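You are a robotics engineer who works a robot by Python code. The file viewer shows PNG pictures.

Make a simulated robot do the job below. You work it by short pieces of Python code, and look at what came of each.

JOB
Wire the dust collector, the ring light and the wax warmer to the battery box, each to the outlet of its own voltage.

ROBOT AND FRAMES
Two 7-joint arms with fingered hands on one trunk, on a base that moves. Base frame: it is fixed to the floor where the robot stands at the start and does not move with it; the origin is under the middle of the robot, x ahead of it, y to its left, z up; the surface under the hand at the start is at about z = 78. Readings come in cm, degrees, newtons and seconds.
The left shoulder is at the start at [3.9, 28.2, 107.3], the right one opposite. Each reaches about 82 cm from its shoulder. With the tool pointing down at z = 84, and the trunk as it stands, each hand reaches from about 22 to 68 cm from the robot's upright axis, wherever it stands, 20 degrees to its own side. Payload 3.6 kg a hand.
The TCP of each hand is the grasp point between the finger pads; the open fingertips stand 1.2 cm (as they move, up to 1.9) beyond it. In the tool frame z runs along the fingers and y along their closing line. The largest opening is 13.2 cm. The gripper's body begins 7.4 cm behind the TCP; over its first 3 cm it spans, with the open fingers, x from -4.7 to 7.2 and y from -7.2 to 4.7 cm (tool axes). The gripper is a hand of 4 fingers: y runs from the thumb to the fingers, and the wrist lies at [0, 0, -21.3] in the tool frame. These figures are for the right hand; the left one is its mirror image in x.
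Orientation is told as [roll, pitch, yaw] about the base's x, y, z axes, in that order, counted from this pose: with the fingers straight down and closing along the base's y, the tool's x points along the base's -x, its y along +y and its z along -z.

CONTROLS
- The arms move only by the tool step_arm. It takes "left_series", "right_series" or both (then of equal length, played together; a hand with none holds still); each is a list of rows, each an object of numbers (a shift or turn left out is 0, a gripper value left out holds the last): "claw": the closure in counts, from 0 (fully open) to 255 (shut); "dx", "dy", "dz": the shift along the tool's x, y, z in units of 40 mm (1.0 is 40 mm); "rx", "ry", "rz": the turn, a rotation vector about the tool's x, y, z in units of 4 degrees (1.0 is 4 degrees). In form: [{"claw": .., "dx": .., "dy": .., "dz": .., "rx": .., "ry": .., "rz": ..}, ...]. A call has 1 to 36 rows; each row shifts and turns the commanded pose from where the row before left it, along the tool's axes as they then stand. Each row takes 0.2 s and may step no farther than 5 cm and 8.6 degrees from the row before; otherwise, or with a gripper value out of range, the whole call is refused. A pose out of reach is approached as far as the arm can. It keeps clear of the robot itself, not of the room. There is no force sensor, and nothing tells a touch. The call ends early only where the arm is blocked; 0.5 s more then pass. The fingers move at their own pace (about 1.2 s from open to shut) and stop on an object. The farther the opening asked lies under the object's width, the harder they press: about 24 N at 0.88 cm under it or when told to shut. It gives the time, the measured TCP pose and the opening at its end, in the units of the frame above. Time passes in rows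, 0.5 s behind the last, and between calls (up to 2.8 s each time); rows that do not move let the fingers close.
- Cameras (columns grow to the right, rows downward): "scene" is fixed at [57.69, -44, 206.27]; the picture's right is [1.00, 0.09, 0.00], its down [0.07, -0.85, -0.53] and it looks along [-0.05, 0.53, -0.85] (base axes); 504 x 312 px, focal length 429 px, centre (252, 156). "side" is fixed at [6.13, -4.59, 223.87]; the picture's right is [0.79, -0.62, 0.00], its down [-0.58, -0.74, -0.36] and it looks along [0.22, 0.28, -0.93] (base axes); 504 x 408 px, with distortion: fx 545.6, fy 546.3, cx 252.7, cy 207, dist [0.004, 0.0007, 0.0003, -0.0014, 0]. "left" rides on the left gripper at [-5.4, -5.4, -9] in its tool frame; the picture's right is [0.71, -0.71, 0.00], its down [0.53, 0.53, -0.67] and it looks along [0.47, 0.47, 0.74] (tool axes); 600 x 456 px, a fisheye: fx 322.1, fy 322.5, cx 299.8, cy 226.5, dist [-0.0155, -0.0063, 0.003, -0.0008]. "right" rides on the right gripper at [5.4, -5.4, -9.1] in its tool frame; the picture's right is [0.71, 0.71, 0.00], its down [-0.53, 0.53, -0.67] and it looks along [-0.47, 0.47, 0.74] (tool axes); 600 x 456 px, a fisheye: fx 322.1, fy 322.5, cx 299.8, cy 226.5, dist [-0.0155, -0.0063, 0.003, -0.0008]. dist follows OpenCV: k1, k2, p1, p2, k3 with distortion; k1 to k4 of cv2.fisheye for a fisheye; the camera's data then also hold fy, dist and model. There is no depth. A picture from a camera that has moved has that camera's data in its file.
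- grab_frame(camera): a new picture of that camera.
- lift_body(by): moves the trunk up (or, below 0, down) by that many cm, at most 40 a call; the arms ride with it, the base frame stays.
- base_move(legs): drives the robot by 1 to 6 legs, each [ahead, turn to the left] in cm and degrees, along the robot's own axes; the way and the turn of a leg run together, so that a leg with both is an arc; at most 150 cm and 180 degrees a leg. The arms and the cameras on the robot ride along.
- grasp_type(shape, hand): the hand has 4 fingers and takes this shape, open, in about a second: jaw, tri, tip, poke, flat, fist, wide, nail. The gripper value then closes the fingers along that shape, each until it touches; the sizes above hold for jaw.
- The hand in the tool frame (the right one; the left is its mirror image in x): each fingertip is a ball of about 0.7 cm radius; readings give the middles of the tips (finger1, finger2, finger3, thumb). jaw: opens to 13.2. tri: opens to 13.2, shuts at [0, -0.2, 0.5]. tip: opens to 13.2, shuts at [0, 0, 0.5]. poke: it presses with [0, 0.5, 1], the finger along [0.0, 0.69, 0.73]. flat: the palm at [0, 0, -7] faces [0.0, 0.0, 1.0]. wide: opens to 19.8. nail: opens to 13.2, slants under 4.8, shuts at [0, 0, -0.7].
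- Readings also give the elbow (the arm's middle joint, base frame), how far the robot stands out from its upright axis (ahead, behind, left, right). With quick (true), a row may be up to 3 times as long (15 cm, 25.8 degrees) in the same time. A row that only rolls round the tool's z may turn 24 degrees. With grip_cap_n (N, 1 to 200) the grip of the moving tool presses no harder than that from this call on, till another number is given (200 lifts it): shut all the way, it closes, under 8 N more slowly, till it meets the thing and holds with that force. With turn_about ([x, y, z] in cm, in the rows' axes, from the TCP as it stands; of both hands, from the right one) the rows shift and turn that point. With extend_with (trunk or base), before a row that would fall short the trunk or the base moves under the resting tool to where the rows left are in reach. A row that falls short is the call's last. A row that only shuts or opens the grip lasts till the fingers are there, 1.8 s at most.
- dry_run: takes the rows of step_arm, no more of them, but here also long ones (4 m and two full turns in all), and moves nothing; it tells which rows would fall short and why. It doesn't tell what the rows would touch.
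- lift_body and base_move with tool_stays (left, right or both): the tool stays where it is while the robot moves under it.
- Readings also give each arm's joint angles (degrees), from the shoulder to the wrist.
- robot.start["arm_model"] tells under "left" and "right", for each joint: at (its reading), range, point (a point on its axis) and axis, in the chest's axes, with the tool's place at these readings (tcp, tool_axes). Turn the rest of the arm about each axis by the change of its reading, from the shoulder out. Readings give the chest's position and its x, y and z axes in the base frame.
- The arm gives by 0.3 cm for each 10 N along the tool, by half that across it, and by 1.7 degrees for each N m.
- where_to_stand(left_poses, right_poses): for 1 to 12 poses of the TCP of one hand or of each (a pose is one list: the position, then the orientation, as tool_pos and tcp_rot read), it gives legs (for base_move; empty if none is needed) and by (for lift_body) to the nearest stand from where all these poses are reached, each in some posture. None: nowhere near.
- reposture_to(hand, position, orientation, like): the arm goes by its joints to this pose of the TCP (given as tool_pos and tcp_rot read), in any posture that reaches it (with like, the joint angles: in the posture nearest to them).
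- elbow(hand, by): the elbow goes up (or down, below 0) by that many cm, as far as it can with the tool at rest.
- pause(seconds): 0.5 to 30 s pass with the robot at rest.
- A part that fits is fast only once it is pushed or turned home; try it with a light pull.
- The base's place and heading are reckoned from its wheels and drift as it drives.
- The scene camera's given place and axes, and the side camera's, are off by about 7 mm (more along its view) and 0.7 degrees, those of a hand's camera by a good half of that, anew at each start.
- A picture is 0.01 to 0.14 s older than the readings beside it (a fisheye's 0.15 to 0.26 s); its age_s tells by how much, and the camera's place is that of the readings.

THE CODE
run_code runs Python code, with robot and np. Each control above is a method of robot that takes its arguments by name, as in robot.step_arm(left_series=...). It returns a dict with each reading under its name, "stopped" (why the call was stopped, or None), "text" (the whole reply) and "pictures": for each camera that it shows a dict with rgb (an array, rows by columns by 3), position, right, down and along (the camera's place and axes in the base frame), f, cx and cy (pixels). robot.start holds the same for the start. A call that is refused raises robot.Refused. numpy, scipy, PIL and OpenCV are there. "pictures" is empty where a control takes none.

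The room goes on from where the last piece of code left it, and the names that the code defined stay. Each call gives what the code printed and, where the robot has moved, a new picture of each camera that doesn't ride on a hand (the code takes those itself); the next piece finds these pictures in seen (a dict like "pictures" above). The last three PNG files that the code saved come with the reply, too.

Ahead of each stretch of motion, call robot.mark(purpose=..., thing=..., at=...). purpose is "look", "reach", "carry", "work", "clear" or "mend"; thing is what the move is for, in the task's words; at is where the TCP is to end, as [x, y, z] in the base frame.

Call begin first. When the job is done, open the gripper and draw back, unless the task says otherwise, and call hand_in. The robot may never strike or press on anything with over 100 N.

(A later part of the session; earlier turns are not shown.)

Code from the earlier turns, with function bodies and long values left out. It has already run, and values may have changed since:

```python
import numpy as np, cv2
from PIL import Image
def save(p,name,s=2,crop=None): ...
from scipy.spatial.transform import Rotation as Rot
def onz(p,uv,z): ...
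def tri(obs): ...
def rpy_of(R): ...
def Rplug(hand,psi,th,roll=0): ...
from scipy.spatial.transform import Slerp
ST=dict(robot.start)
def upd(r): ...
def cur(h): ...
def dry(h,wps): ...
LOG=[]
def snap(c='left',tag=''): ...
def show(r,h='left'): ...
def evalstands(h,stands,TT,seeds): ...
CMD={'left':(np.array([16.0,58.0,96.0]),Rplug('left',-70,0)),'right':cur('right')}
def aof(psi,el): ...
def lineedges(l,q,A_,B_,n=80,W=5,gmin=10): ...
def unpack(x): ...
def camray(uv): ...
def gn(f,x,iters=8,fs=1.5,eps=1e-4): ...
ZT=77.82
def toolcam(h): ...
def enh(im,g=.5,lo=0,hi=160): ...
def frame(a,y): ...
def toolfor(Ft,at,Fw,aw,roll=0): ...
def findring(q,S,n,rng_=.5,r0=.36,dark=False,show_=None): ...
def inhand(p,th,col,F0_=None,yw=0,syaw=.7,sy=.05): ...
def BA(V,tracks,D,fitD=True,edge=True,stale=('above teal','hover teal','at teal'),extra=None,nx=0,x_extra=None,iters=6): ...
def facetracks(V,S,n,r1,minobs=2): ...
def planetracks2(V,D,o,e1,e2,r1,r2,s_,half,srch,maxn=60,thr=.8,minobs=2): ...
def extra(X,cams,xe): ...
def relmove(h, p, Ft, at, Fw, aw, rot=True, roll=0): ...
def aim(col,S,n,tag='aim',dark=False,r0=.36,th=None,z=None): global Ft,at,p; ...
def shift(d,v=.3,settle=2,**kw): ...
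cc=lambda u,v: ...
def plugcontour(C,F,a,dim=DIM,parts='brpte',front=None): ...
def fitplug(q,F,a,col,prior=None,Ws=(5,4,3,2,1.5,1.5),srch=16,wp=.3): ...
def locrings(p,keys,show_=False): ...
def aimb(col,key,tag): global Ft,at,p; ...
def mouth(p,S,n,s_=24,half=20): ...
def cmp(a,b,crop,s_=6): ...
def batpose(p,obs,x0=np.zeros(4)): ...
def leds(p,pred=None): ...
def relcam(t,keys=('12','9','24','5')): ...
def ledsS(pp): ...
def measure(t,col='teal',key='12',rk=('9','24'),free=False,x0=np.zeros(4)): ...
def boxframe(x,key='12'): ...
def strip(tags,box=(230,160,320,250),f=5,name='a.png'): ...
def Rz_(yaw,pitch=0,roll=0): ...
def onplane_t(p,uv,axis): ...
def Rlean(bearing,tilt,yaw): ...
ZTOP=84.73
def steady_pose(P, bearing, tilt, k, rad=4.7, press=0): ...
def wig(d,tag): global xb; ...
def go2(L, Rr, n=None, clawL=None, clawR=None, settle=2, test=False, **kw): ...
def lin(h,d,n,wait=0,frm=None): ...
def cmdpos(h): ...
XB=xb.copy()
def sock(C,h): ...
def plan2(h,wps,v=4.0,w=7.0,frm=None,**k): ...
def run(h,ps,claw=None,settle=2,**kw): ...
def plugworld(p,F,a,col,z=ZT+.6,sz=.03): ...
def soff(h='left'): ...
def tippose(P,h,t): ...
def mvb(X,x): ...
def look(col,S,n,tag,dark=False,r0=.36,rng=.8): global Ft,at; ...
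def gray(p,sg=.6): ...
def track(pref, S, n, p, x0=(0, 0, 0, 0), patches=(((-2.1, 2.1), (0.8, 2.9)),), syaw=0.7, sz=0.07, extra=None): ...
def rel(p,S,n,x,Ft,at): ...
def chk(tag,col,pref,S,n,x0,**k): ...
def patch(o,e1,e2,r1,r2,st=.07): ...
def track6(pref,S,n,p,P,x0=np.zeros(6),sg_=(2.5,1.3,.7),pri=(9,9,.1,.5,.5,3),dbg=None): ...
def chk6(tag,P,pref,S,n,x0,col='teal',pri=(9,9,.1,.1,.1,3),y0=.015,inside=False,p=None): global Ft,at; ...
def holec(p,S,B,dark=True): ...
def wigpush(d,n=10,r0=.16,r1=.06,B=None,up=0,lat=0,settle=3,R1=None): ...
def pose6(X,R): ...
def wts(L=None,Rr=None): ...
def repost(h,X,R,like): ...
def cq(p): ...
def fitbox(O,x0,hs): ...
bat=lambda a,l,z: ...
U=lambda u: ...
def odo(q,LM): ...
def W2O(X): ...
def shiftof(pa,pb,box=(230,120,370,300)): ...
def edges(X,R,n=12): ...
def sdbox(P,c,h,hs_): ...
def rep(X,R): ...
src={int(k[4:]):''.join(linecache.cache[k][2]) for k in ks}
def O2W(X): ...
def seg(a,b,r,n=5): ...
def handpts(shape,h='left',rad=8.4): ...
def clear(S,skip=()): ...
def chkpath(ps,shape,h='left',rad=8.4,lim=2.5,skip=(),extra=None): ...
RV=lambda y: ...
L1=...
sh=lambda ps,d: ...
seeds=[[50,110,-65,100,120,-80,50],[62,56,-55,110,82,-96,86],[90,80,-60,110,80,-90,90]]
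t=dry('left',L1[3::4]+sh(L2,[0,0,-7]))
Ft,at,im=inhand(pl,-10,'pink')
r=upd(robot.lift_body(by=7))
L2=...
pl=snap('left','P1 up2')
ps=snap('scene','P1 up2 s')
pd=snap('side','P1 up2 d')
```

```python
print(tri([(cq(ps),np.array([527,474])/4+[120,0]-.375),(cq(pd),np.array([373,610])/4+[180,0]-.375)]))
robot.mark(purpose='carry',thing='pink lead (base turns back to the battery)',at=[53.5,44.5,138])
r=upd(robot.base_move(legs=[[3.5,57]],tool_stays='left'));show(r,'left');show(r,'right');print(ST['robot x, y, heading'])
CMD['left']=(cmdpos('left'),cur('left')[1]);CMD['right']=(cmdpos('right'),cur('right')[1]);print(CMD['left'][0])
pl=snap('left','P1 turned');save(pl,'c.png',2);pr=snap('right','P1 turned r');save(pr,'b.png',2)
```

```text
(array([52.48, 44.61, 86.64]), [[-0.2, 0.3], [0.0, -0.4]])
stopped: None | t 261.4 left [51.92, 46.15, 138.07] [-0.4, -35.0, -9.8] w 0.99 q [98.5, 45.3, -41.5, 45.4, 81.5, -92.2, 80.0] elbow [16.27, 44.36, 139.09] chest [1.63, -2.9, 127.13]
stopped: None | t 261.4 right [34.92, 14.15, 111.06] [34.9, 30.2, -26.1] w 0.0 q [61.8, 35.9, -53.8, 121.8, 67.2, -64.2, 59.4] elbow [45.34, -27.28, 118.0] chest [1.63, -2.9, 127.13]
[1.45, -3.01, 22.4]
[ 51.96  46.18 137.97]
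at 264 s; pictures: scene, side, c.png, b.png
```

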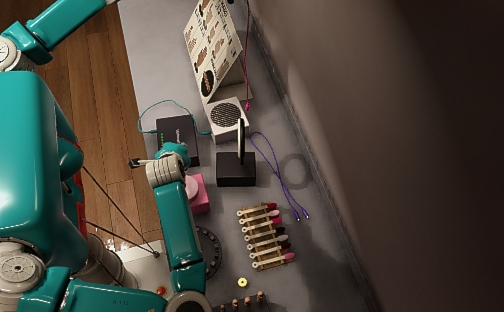

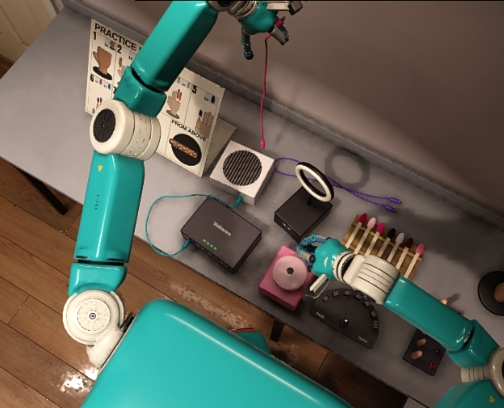

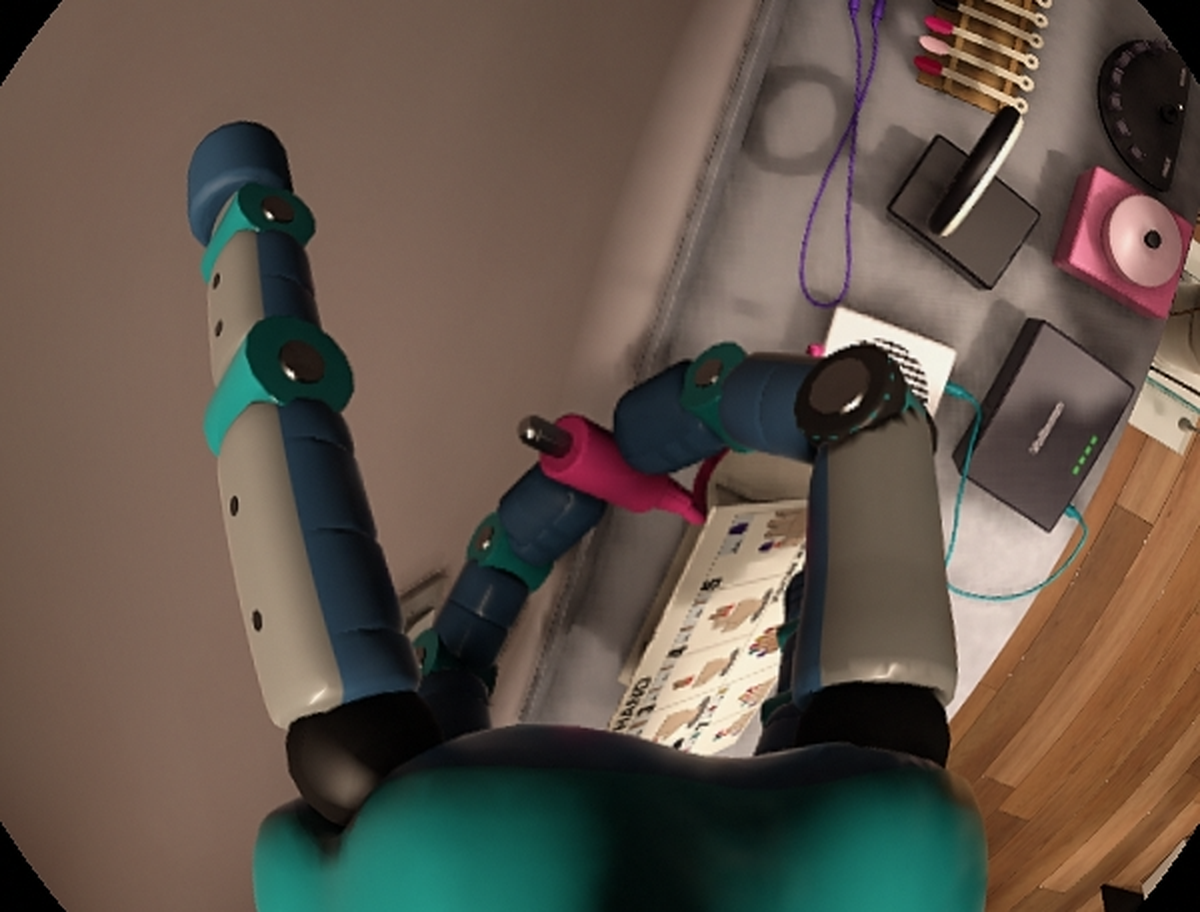

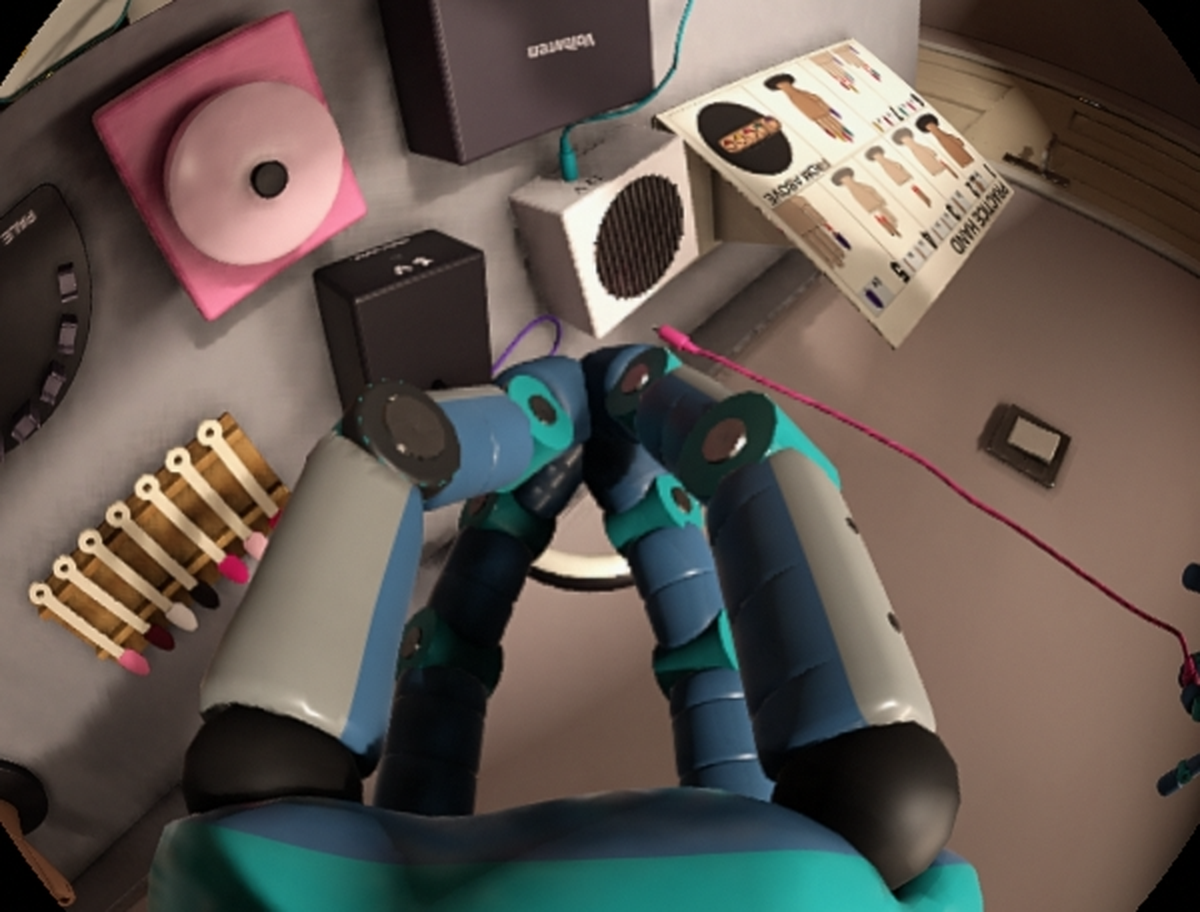

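```python
for i in sorted(src):
    for l in src[i].split('\n'):
        if ('base_move' in l or 'extend_with' in l) and i<160: print(i,l[:200])
print([(l.get('tag'),l.get('base')) for l in LOG if l.get('tag') in('turned','s2','fall s','turned1','regrasp lift','P1 up2')])
LM2=[('stand',np.array([32.9,54.7,ZT]),(655,118)),('wax FR',np.array([29.9,8.1,ZTOP]),(94,116)),('wax FL',np.array([26.1,18.1,ZTOP]),(290,11)),('wax BL',np.array([37.85,22.7,ZTOP]),(367,213)),('bat BR',np.array([35.5,29.4,ZTOP]),(463,164)),('ring FL',np.array([41.7,31.4,ZTOP]),(483,251))]
odo(cq(pr),LM2)
LM3=[('wax FL',np.array([26.1,18.1,ZTOP]),(1162,314)),('wax BL',np.array([37.85,22.7,ZTOP]),(1073,258)),('bat BR',np.array([35.5,29.4,ZTOP]),(1043,321)),('bat FR',np.array([23.37,26.12,ZTOP]),(1134,388)),('ring FL',np.array([41.7,31.4,ZTOP]),(994,287))]
odo(cq(pl),LM3)
print(ST['stands out'])
```

```text
16 show(robot.base_move(legs=[[-4,22]]));print(ST['robot x, y, heading'])
142 r=upd(robot.base_move(legs=[[-3.5,-57]],tool_stays='left'));print(r['text'])
[('turned', [-3.82, -1.96, 22.4]), ('turned', [-3.82, -1.96, 22.4]), ('s2', [-3.83, -1.96, 22.4]), ('fall s', [-3.83, -1.96, 22.4]), ('turned1', [-3.69, 2.9, -36.4]), ('regrasp lift', [-3.68, 2.91, -36.4]), ('P1 up2', [-3.68, 2.91, -36.4])]
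odo [-0.13  0.13 -0.5 ] res [[-0.08, -0.69], [-0.08, 0.24], [0.02, 0.2], [0.04, -0.05], [-0.04, 0.12], [0.14, 0.17]]
odo [ 0.32  0.1  -0.22] res [[-0.51, -0.31], [0.34, 0.09], [-0.01, -0.14], [-0.16, 0.04], [0.34, 0.32]]
[72.4, 25.8, 45.4, 45.8]
at 264 s; pictures: none, as the robot has not moved
```

```python
OD=np.array([.1,.1,-.4])
S5,B5=boxframe(XB,'5');S24,_=boxframe(XB,'24');print(S5,S24)
TT=[('st0',[7.2,65,78],21,5),('st61',[7.8,65.2,78.4],21,61),('T',[16.5,64,78],55,0),('5V',S5-1*B5[0],15.4,47),('5Vpre',S5-5*B5[0],15.4,47),('24V',S24-1*B5[0],15.4,47),('24pre',S24-5*B5[0],15.4,47),('ring',[20.5,31,88.2],22,47),('ringpre',[16.5,29.5,88.2],22,47),('wax',[26.9,12.6,81.3],20.5,68),('waxpre',[23,11.2,81.3],20.5,68)]
st=[(1.3,-2.9,22.4,127),(1.3,-2.9,22.4,133),(-3.83,-1.96,22.4,127)]
Q,mg,P=evalstands('left',st,TT,seeds)
for j,t in enumerate(TT): print(t[0],mg[:,j].max(1).round(0),Q[0,j,mg[0,j].argmax()].round(0),P[0,j,mg[0,j].argmax(),3].round(0))
w=[(np.array([30,46,138.]),Rplug('left',10,36)),(np.array([19,64,134.]),Rplug('left',30,30)),(np.array([5,52,105.]),Rplug('left',25,15)),(np.array([7.2,65,80.]),Rplug('left',21,5)),(np.array([7.2,65,79.]),Rplug('left',21,61)),(np.array([5,60,86.]),Rplug('left',18,50)),(S5-5*B5[0]+[0,0,4],Rplug('left',15.4,47)),(S5-5*B5[0],Rplug('left',15.4,47)),(S5-1*B5[0],Rplug('left',15.4,47))]
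print(dry('left',w))
print(dry('left',w[:-1]+[(np.array([23,11.2,85]),Rplug('left',20.5,68)),(np.array([23,11.2,81.3]),Rplug('left',20.5,68)),(np.array([26.9,12.6,81.3]),Rplug('left',20.5,68))]))
```

```text
[22.7  28.58 81.3 ] [21.64 32.45 81.3 ]
st0 [67. 62. 69.] [ 14.  78. -55.  77.  86. -42.  89.] [ 8. 58. -8.]
st61 [56. 50. 63.] [-10.  69. -49.  73.  67.  32.  97.] [ -0.  57. -13.]
T [47. 47. 47.] [ 27.  65. -54.  65.  80. -58. 125.] [ 15.  54. -12.]
5V [23. 37. 28.] [-24.  24. -34. 121. -20. -47. 127.] [ -9.  39. -27.]
5Vpre [20. 34. 24.] [-31.  25. -35. 124. -25. -44. 129.] [-13.  39. -26.]
24V [23. 36. 28.] [-25.  28. -29. 121. -13. -44. 125.] [-10.  41. -26.]
24pre [20. 33. 23.] [-32.  30. -29. 124. -17. -40. 127.] [-13.  41. -24.]
ring [ 9. 21. 14.] [-26.  24. -30. 135. -18. -61. 126.] [-10.  39. -27.]
ringpre [ 5. 18. 10.] [-33.  27. -33. 139. -23. -57. 129.] [-14.  40. -24.]
wax [-1. -6.  1.] [-23.   2. -53.  94. -86. -45. 172.] [ -9.  26. -29.]
waxpre [-2. -7. -1.] [-25.   6. -59.  96. -88. -51. 172.] [-10.  28. -29.]
every row is in reach
left fingertips at the last pose, as now bent (base frame): [[27.4, 29.9, 87.4], [20.9, 29.3, 81.8], [16.8, 27.0, 75.2], [21.6, 27.2, 81.7]]
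left hand would fall short: row 9, 10 (row 9: the arm would meet the robot's body; short by 1.2 cm and 2.0 degrees; another posture of the arm reaches the last pose; with extend_with the robot looks for a place from which the rows are in reach)
left fingertips at the last pose, as now bent (base frame): [[29.9, 13.8, 89.1], [25.8, 13.4, 81.5], [24.4, 11.7, 73.8], [26.7, 11.4, 81.5]]
at 266 s; pictures: scene, side
```

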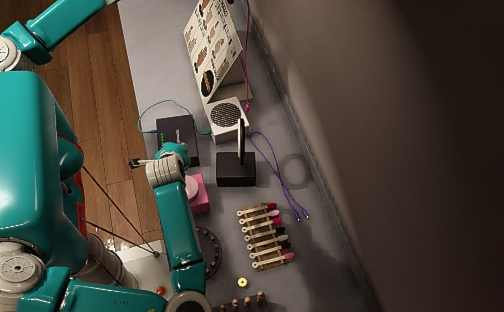

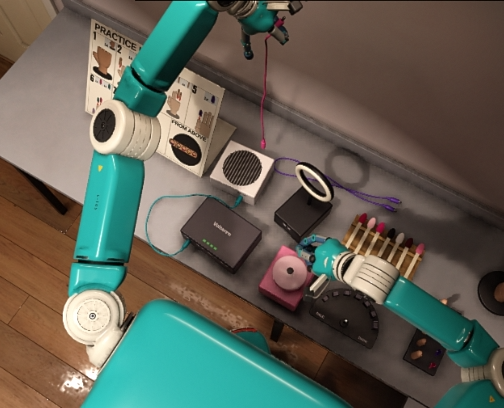

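```python
def smooth(h,wps,n,r0=6,r1=6,frm=None):
    p0,R0=frm or CMD[h];P=np.array([p0]+[np.array(a,float) for a,_ in wps]);Rs=[R0]+[b for _,b in wps]
    t=np.r_[0,np.cumsum(np.maximum(np.linalg.norm(np.diff(P,axis=0),axis=1),1e-3))]
    from scipy.interpolate import CubicSpline
    fp=CubicSpline(t,P,bc_type='natural') if len(t)>2 else (lambda x:P[0]+np.outer(x/t[-1],P[1]-P[0]))
    sp=np.minimum(1,np.minimum((np.arange(n)+.5)/max(r0,.5),(n-np.arange(n)-.5)/max(r1,.5)));tt=np.minimum(np.cumsum(sp)/sp.sum()*t[-1],t[-1])
    return list(zip(fp(tt),Slerp(t,Rot.from_matrix(np.array(Rs)))(tt).as_matrix()))
Dv=aof(235,0);Tp=np.array([18.5,65,0]);ho=np.array([1.8,.4,0])
W1=[(np.array([35,45.5,138.5]),Rplug('left',0,36)),(np.array([24,52,138.]),Rplug('left',12,36)),(Tp+ho-2*Dv+[0,0,133.5],Rplug('left',22,34))]
A=smooth('left',W1,28,7,7)
Bp=smooth('left',[(Tp+ho+1.5*Dv+[0,0,129.2],Rplug('left',22,33)),(Tp+ho+6.5*Dv+[0,0,125.5],Rplug('left',22,31)),(Tp+ho+13*Dv+[0,0,119],Rplug('left',22,27))],14,2,3,frm=A[-1])
print(np.round([a for a,_ in A[::3]],1));print(dry('left',A[::2]+Bp))
robot.mark(purpose='carry',thing='pink lead (trailing plug laid on the table)',at=[float(v) for v in Bp[-1][0]])
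run('left',A,settle=2)
pr=snap('right','P1 overT r');pd=snap('side','P1 overT d');ps=snap('scene','P1 overT s')
save(pr,'c.png',2);save(ps,'a.png',4,(80,0,340,230));save(pd,'b.png',4,(60,20,330,280))
```

```text
[[ 51.8  46.2 138. ]
 [ 49.5  45.7 138.1]
 [ 44.4  45.1 138.2]
 [ 37.9  45.  138.4]
 [ 31.3  46.7 138.6]
 [ 25.7  50.2 138.3]
 [ 22.4  55.2 137.2]
 [ 21.4  61.3 135.4]
 [ 21.4  65.6 134. ]
 [ 21.4  67.  133.5]]
every row is in reach
left fingertips at the last pose, as now bent (base frame): [[19.9, 57.6, 122.8], [12.2, 55.7, 119.6], [6.5, 52.2, 115.1], [13.0, 53.7, 119.6]]
stopped: None | t 272.1 left [21.62, 67.02, 133.58] [-0.1, -33.9, 21.9] w 0.98 q [50.6, 102.2, -20.3, 86.5, 100.1, -85.2, 96.3] elbow [-12.91, 53.21, 136.76] chest [1.65, -2.9, 127.14]
["left joints allow a turn about the tool's z of: [270.0, -70.0]"]
  lag [ 0.17 -0.02  0.08] [-0.11  0.06 -0.16] tips [[-8.53, -0.04, -0.01], [-0.04, 1.07, -0.85], [7.89, 0.03, 0.31], [-0.03, -1.1, -0.69]]
at 274 s; pictures: scene, side, c.png, a.png, b.png
```

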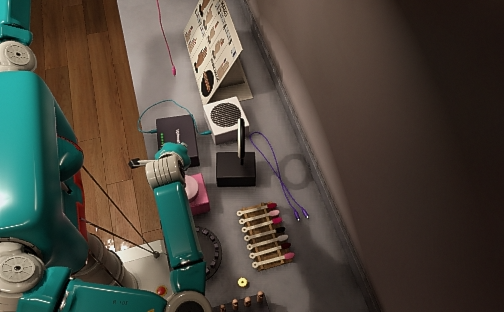

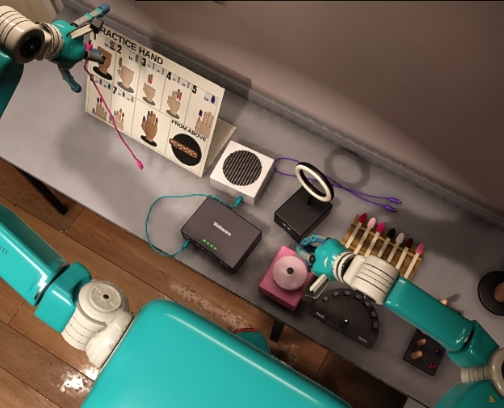

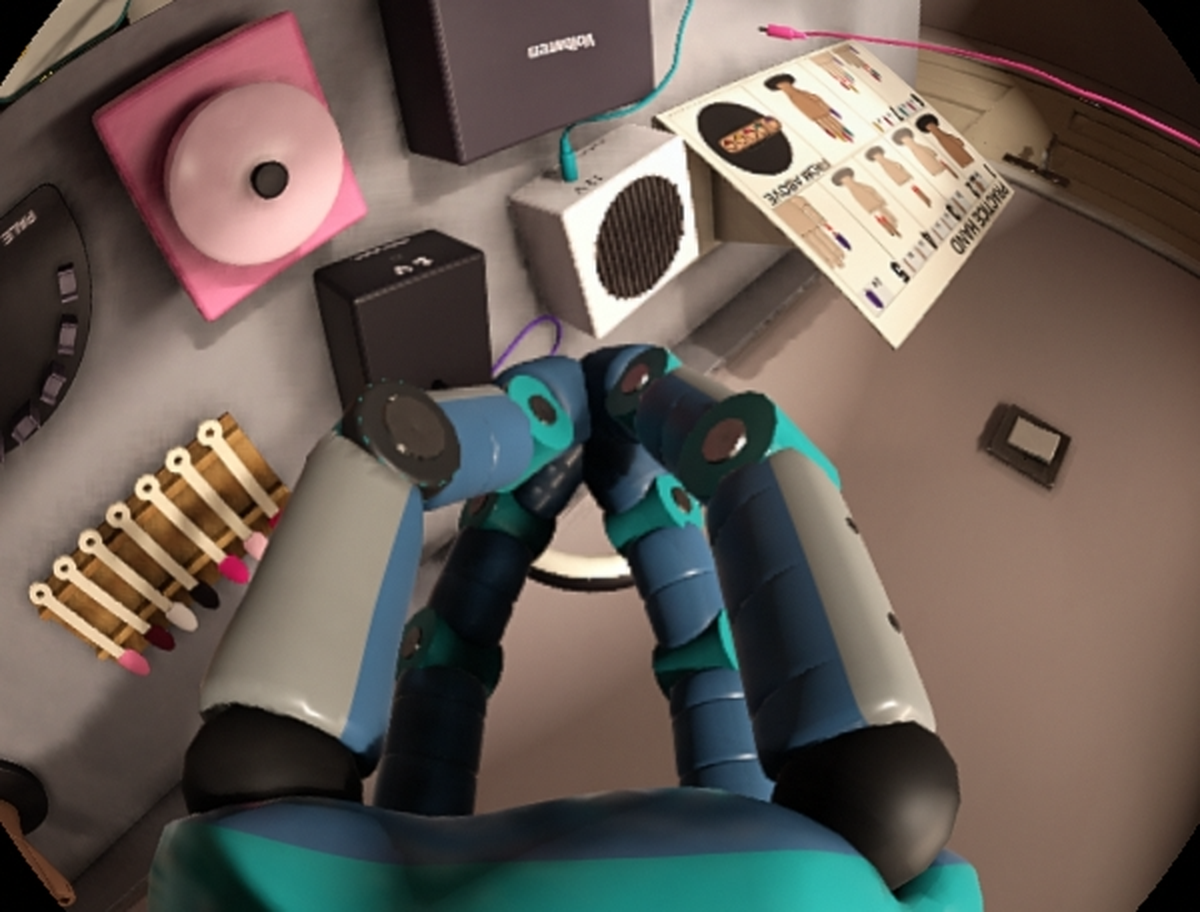

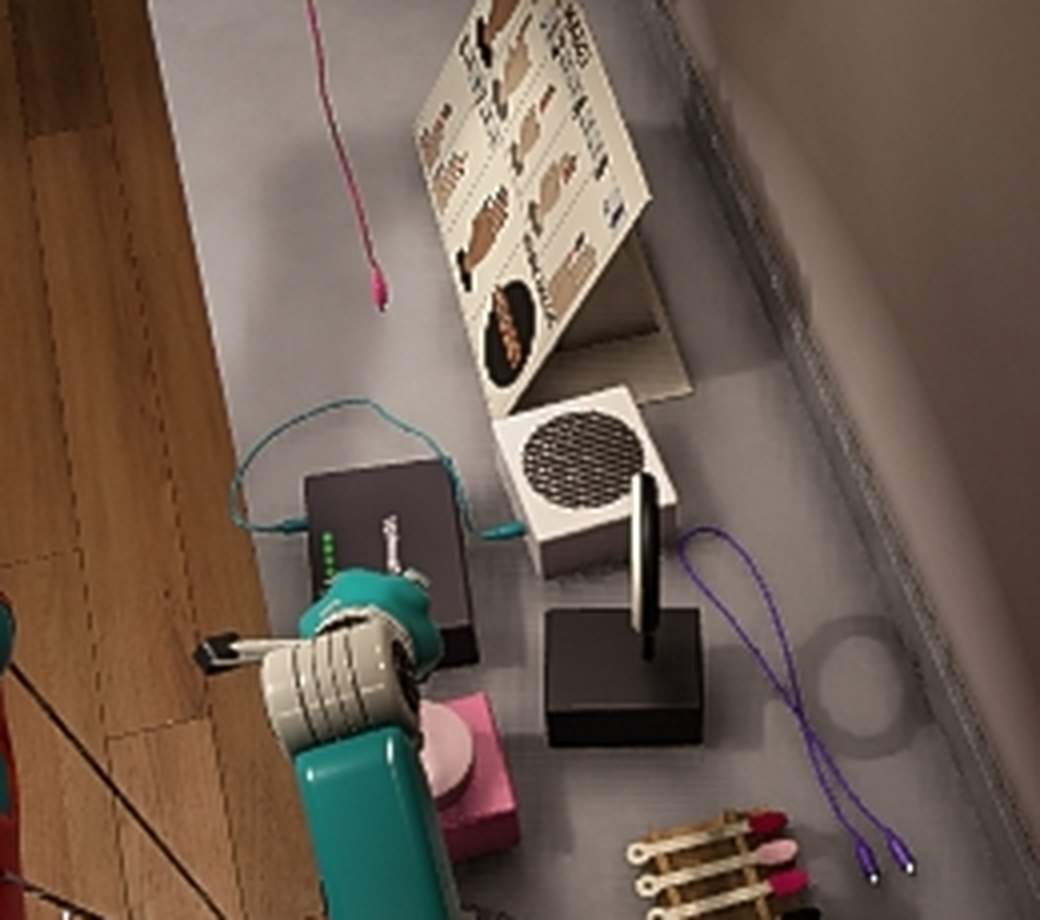

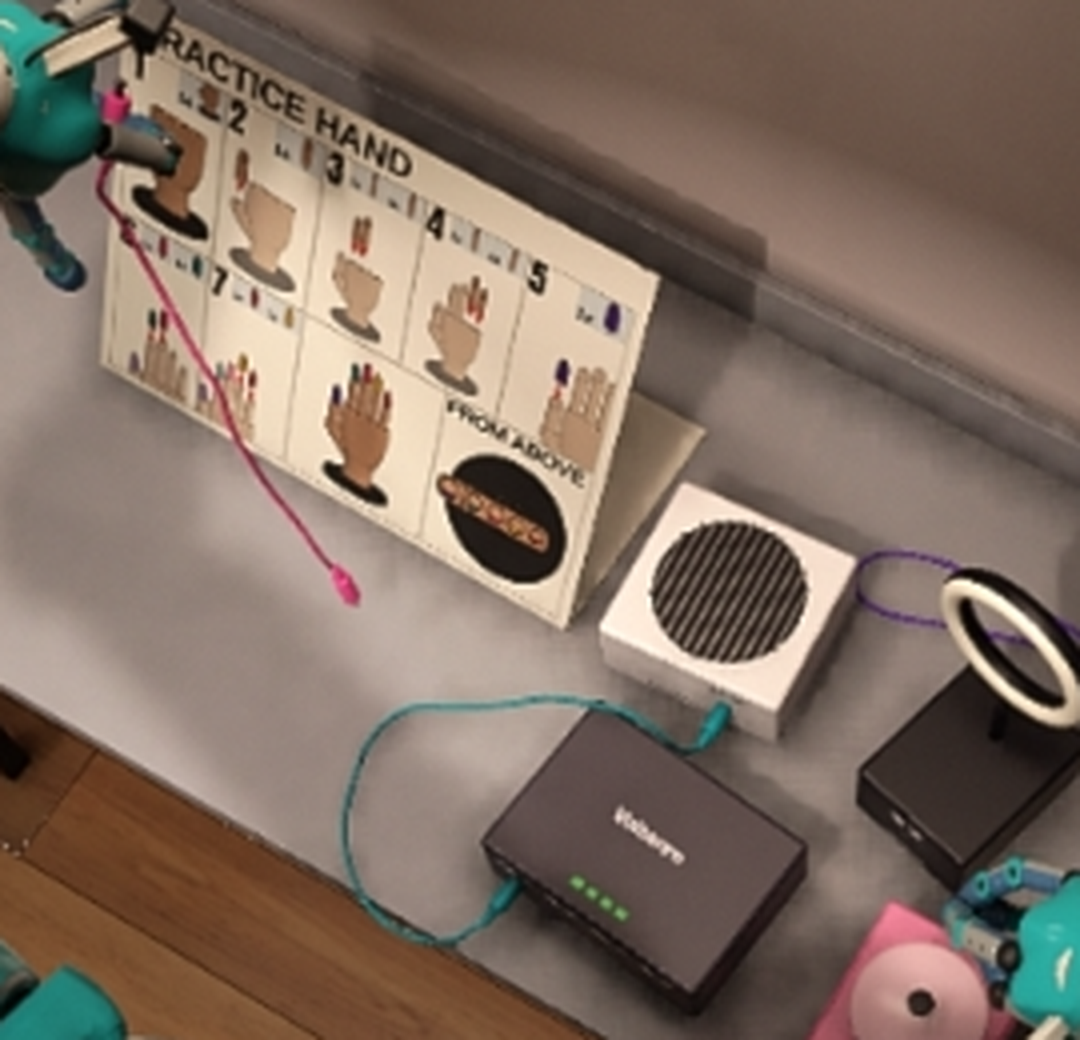

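```python
Xh,e=tri([(cq(ps),np.array([383,308])/4+[80,0]-.375),(cq(pd),np.array([355,603])/4+[60,20]-.375)]);print(Xh,e)
run('left',Bp,settle=2)
pl=snap('left','P1 laid');pd=snap('side','P1 laid d');ps=snap('scene','P1 laid s')
save(pl,'c.png',2);save(ps,'a.png',4,(60,0,320,230));save(pd,'b.png',4,(20,60,290,320))
```

```text
[22.46 62.54 84.82] [[-0.3, 0.3], [0.1, -0.6]]
stopped: None | t 279.2 left [12.91, 54.77, 118.94] [0.2, -27.0, 21.8] w 0.98 q [41.3, 138.6, -50.0, 130.6, 117.0, -41.6, 102.4] elbow [-22.27, 42.5, 147.18] chest [1.63, -2.9, 127.1]
["left joints allow a turn about the tool's z of: [280.0, -80.0]"]
  lag [ 0.07  0.02 -0.06] [ 0.17  0.07 -0.11] tips [[-8.53, -0.04, -0.01], [-0.04, 1.07, -0.85], [7.89, 0.03, 0.31], [-0.03, -1.1, -0.69]]
at 279 s; pictures: scene, side, c.png, a.png, b.png
```

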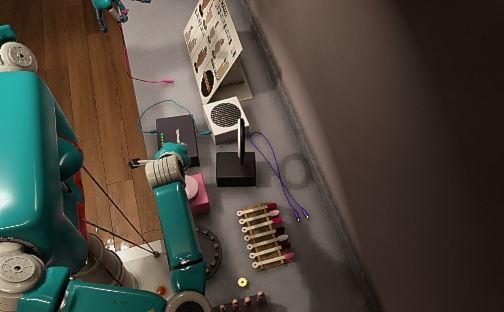

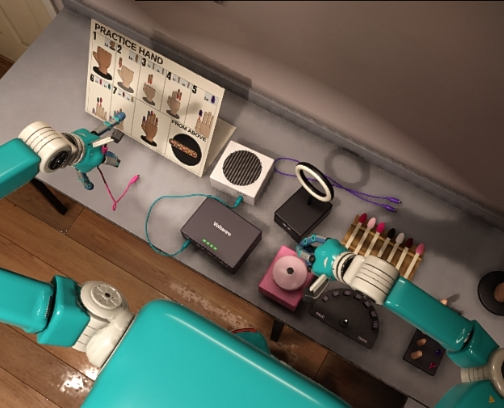

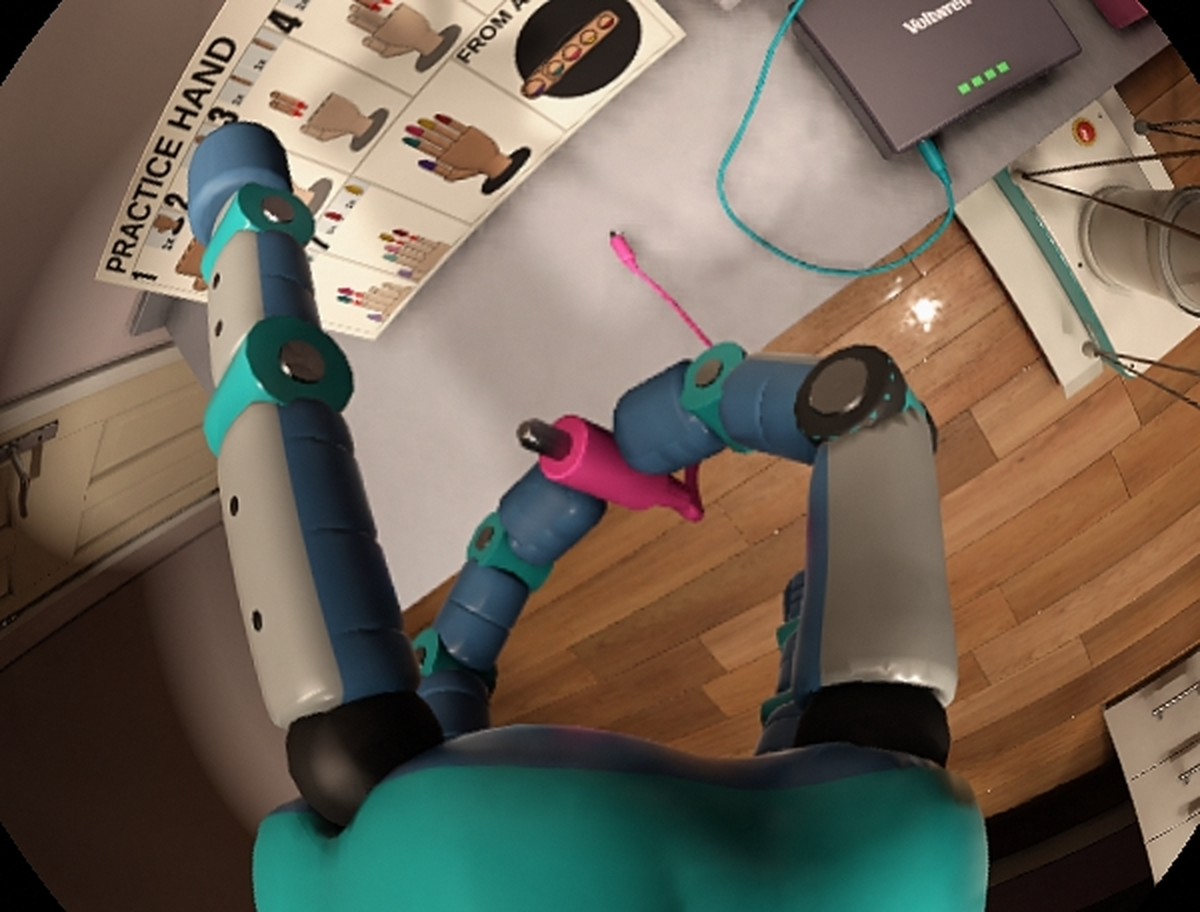

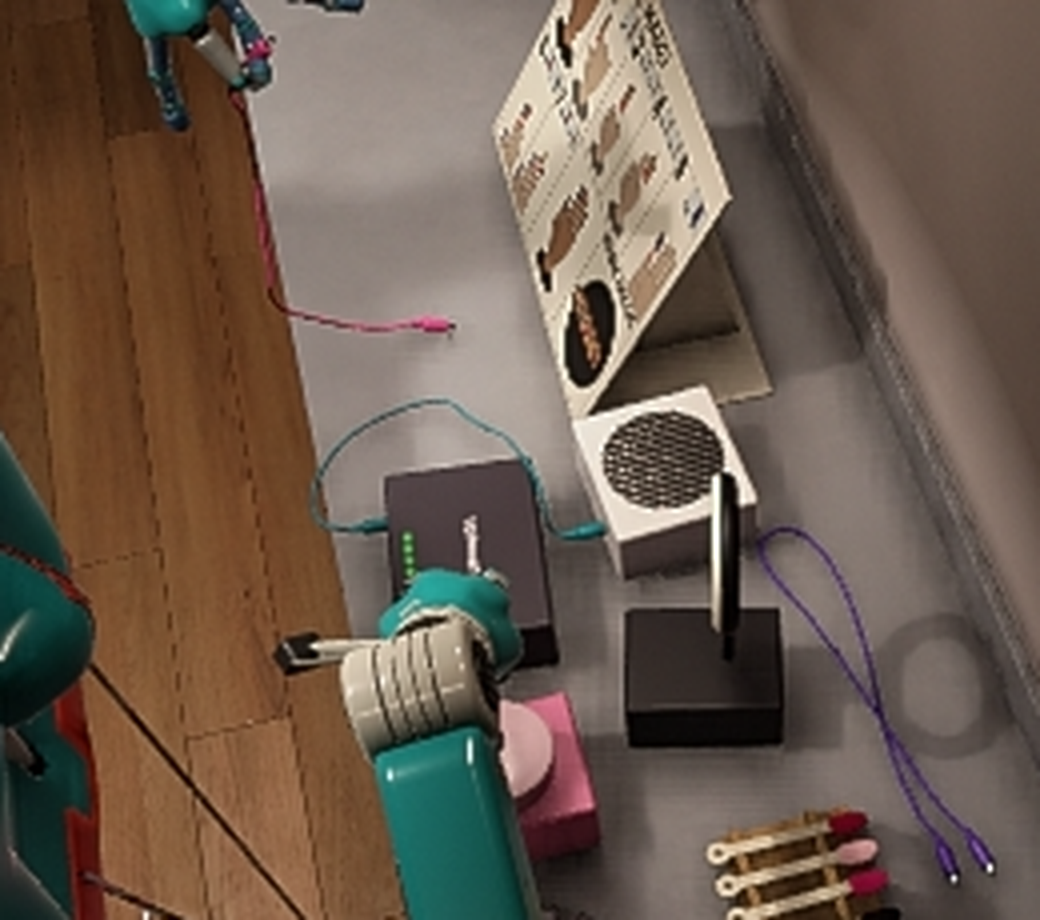

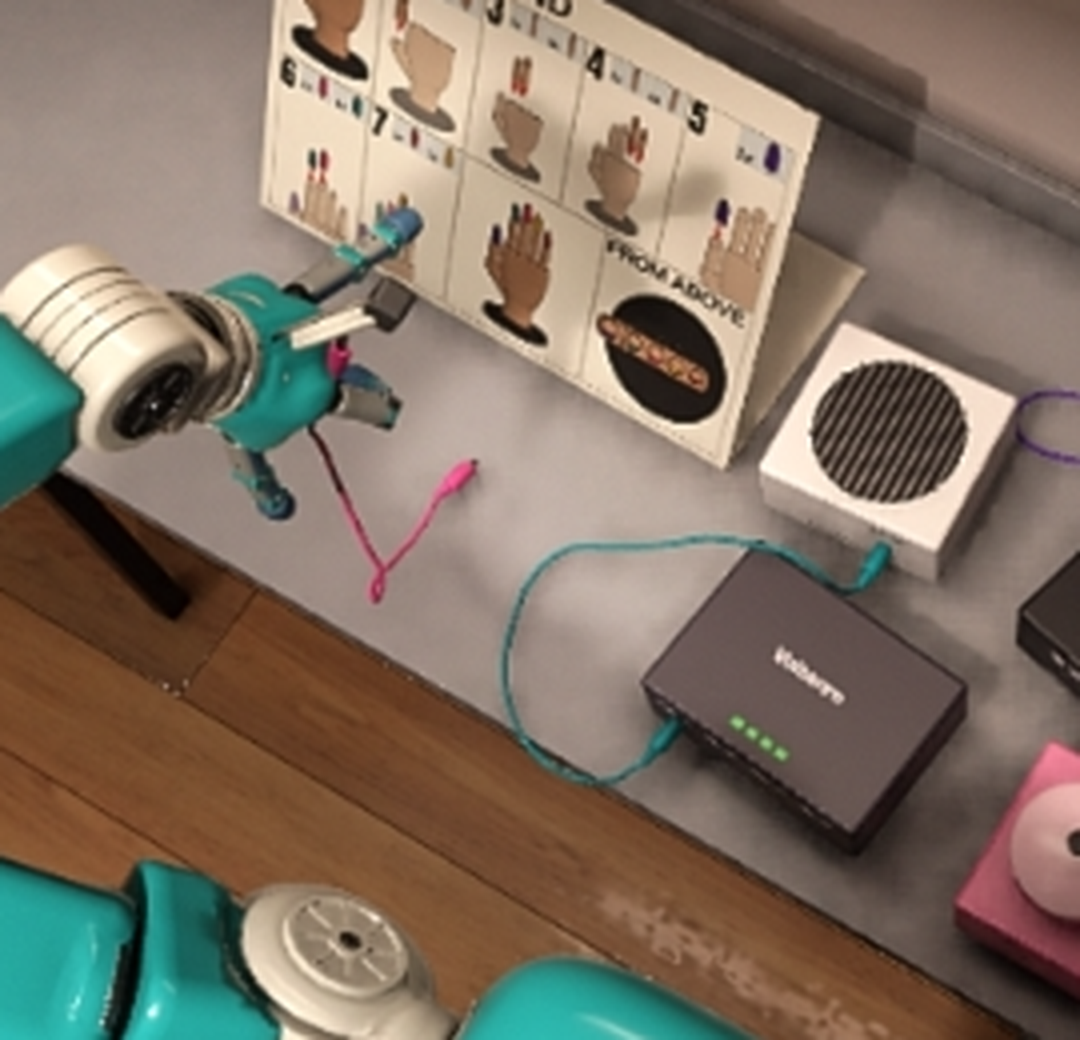

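```python
q=cq(pl)
for u in ((612,232),(636,268),(675,300),(711,344)): print(onz(q,U(u),78.3).round(1))
print(tri([(cq(ps),np.array([350,328])/4+[60,0]-.375),(cq(pd),np.array([400,555])/4+[20,60]-.375)]))
print(tri([(cq(ps),np.array([282,308])/4+[60,0]-.375),(cq(pd),np.array([375,602])/4+[20,60]-.375)]))
print('teal',[onz(q,U(u),78.1).round(1)[:2].tolist() for u in ((720,190),(740,232),(790,263),(850,272))])
print('edge',[onz(q,U(u),ZT).round(1)[:2].tolist() for u in ((405,610),(770,345),(850,283),(1100,110))])
Ft,at,im=inhand(pl,-18,'pink',F0_=Ft);Image.fromarray(im).save('a.png')
```

```text
[19.3 66.2 78.3]
[15.7 65.3 78.3]
[12.2 63.  78.3]
[ 7.9 61.2 78.3]
(array([11.54, 61.68, 82.06]), [[0.1, -0.0], [0.0, 0.1]])
(array([ 8.2 , 56.05, 90.59]), [[-0.1, 0.2], [0.0, -0.3]])
teal [[19.7, 56.6], [16.0, 56.1], [12.6, 53.0], [10.7, 48.5]]
edge [[-13.6, 107.2], [6.5, 56.5], [9.8, 48.8], [19.2, 22.9]]
P1 laid F [-1.82 -0.01 -1.02] pitch -14.0 yaw 0.1 ahead 1.94 offset [ 0.06  0.   -0.25] depth -0.26
at 279 s; pictures: a.png
```

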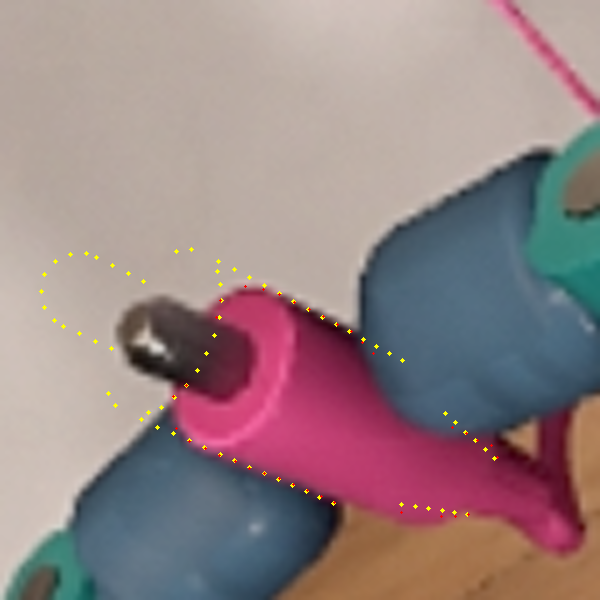

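```python
Pst=np.array([4.5,71.7,78.75]);hS=21
W=[(np.array([4,53.5,111.]),Rplug('left',22,22)),(np.array([-3,56,101.]),Rplug('left',22,15)),(np.array([-4,63,91.]),Rplug('left',21,10)),(np.array([0,70,83.]),Rplug('left',21,6)),tippose(Pst+[0,0,1.5],hS,4)]
A=smooth('left',W,26,4,6);print(dry('left',A));chkpath(A,'nail')
robot.mark(purpose='carry',thing='pink plug (to the table edge, to turn it in the pinch)',at=[float(v) for v in Pst])
run('left',A,settle=2)
pl=snap('left','P1 station');pd=snap('side','P1 st d');ps=snap('scene','P1 st s')
save(pl,'c.png',2);save(ps,'a.png',4,(60,0,320,230));save(pd,'b.png',4,(20,60,290,320));print(pl['pose'][0]-CMD['left'][0])
```

```text
every row is in reach
left fingertips at the last pose, as now bent (base frame): [[12.4, 74.7, 80.1], [4.1, 72.6, 80.3], [-2.8, 68.8, 78.7], [4.9, 70.6, 80.2]]
clear {'table': (1.73, 25)}
stopped: None | t 285.0 left [4.62, 71.85, 79.5] [0.0, -3.8, 20.8] w 0.98 q [36.1, 79.1, -90.8, 59.8, 123.8, -36.3, 60.4] elbow [-7.93, 55.06, 122.24] chest [1.56, -2.92, 127.27]
["left joints allow a turn about the tool's z of: [240.0, -130.0]"]
  lag [ 0.07  0.13 -0.03] [-0.07  0.19 -0.2 ] tips [[-8.53, -0.04, -0.01], [-0.04, 1.07, -0.85], [7.89, 0.03, 0.31], [-0.03, -1.1, -0.69]]
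Traceback (most recent call last):
  File "code182", line 7, in <module>
    save(pl,'c.png',2);save(ps,'a.png',4,(60,0,320,230));save(pd,'b.png',4,(20,60,290,320));print(pl['pose'][0]-CMD['left'][0])
                                                                                                  ~~^^^^^^^^
KeyError: 'pose'
at 285 s; pictures: scene, side, c.png, a.png, b.png
```

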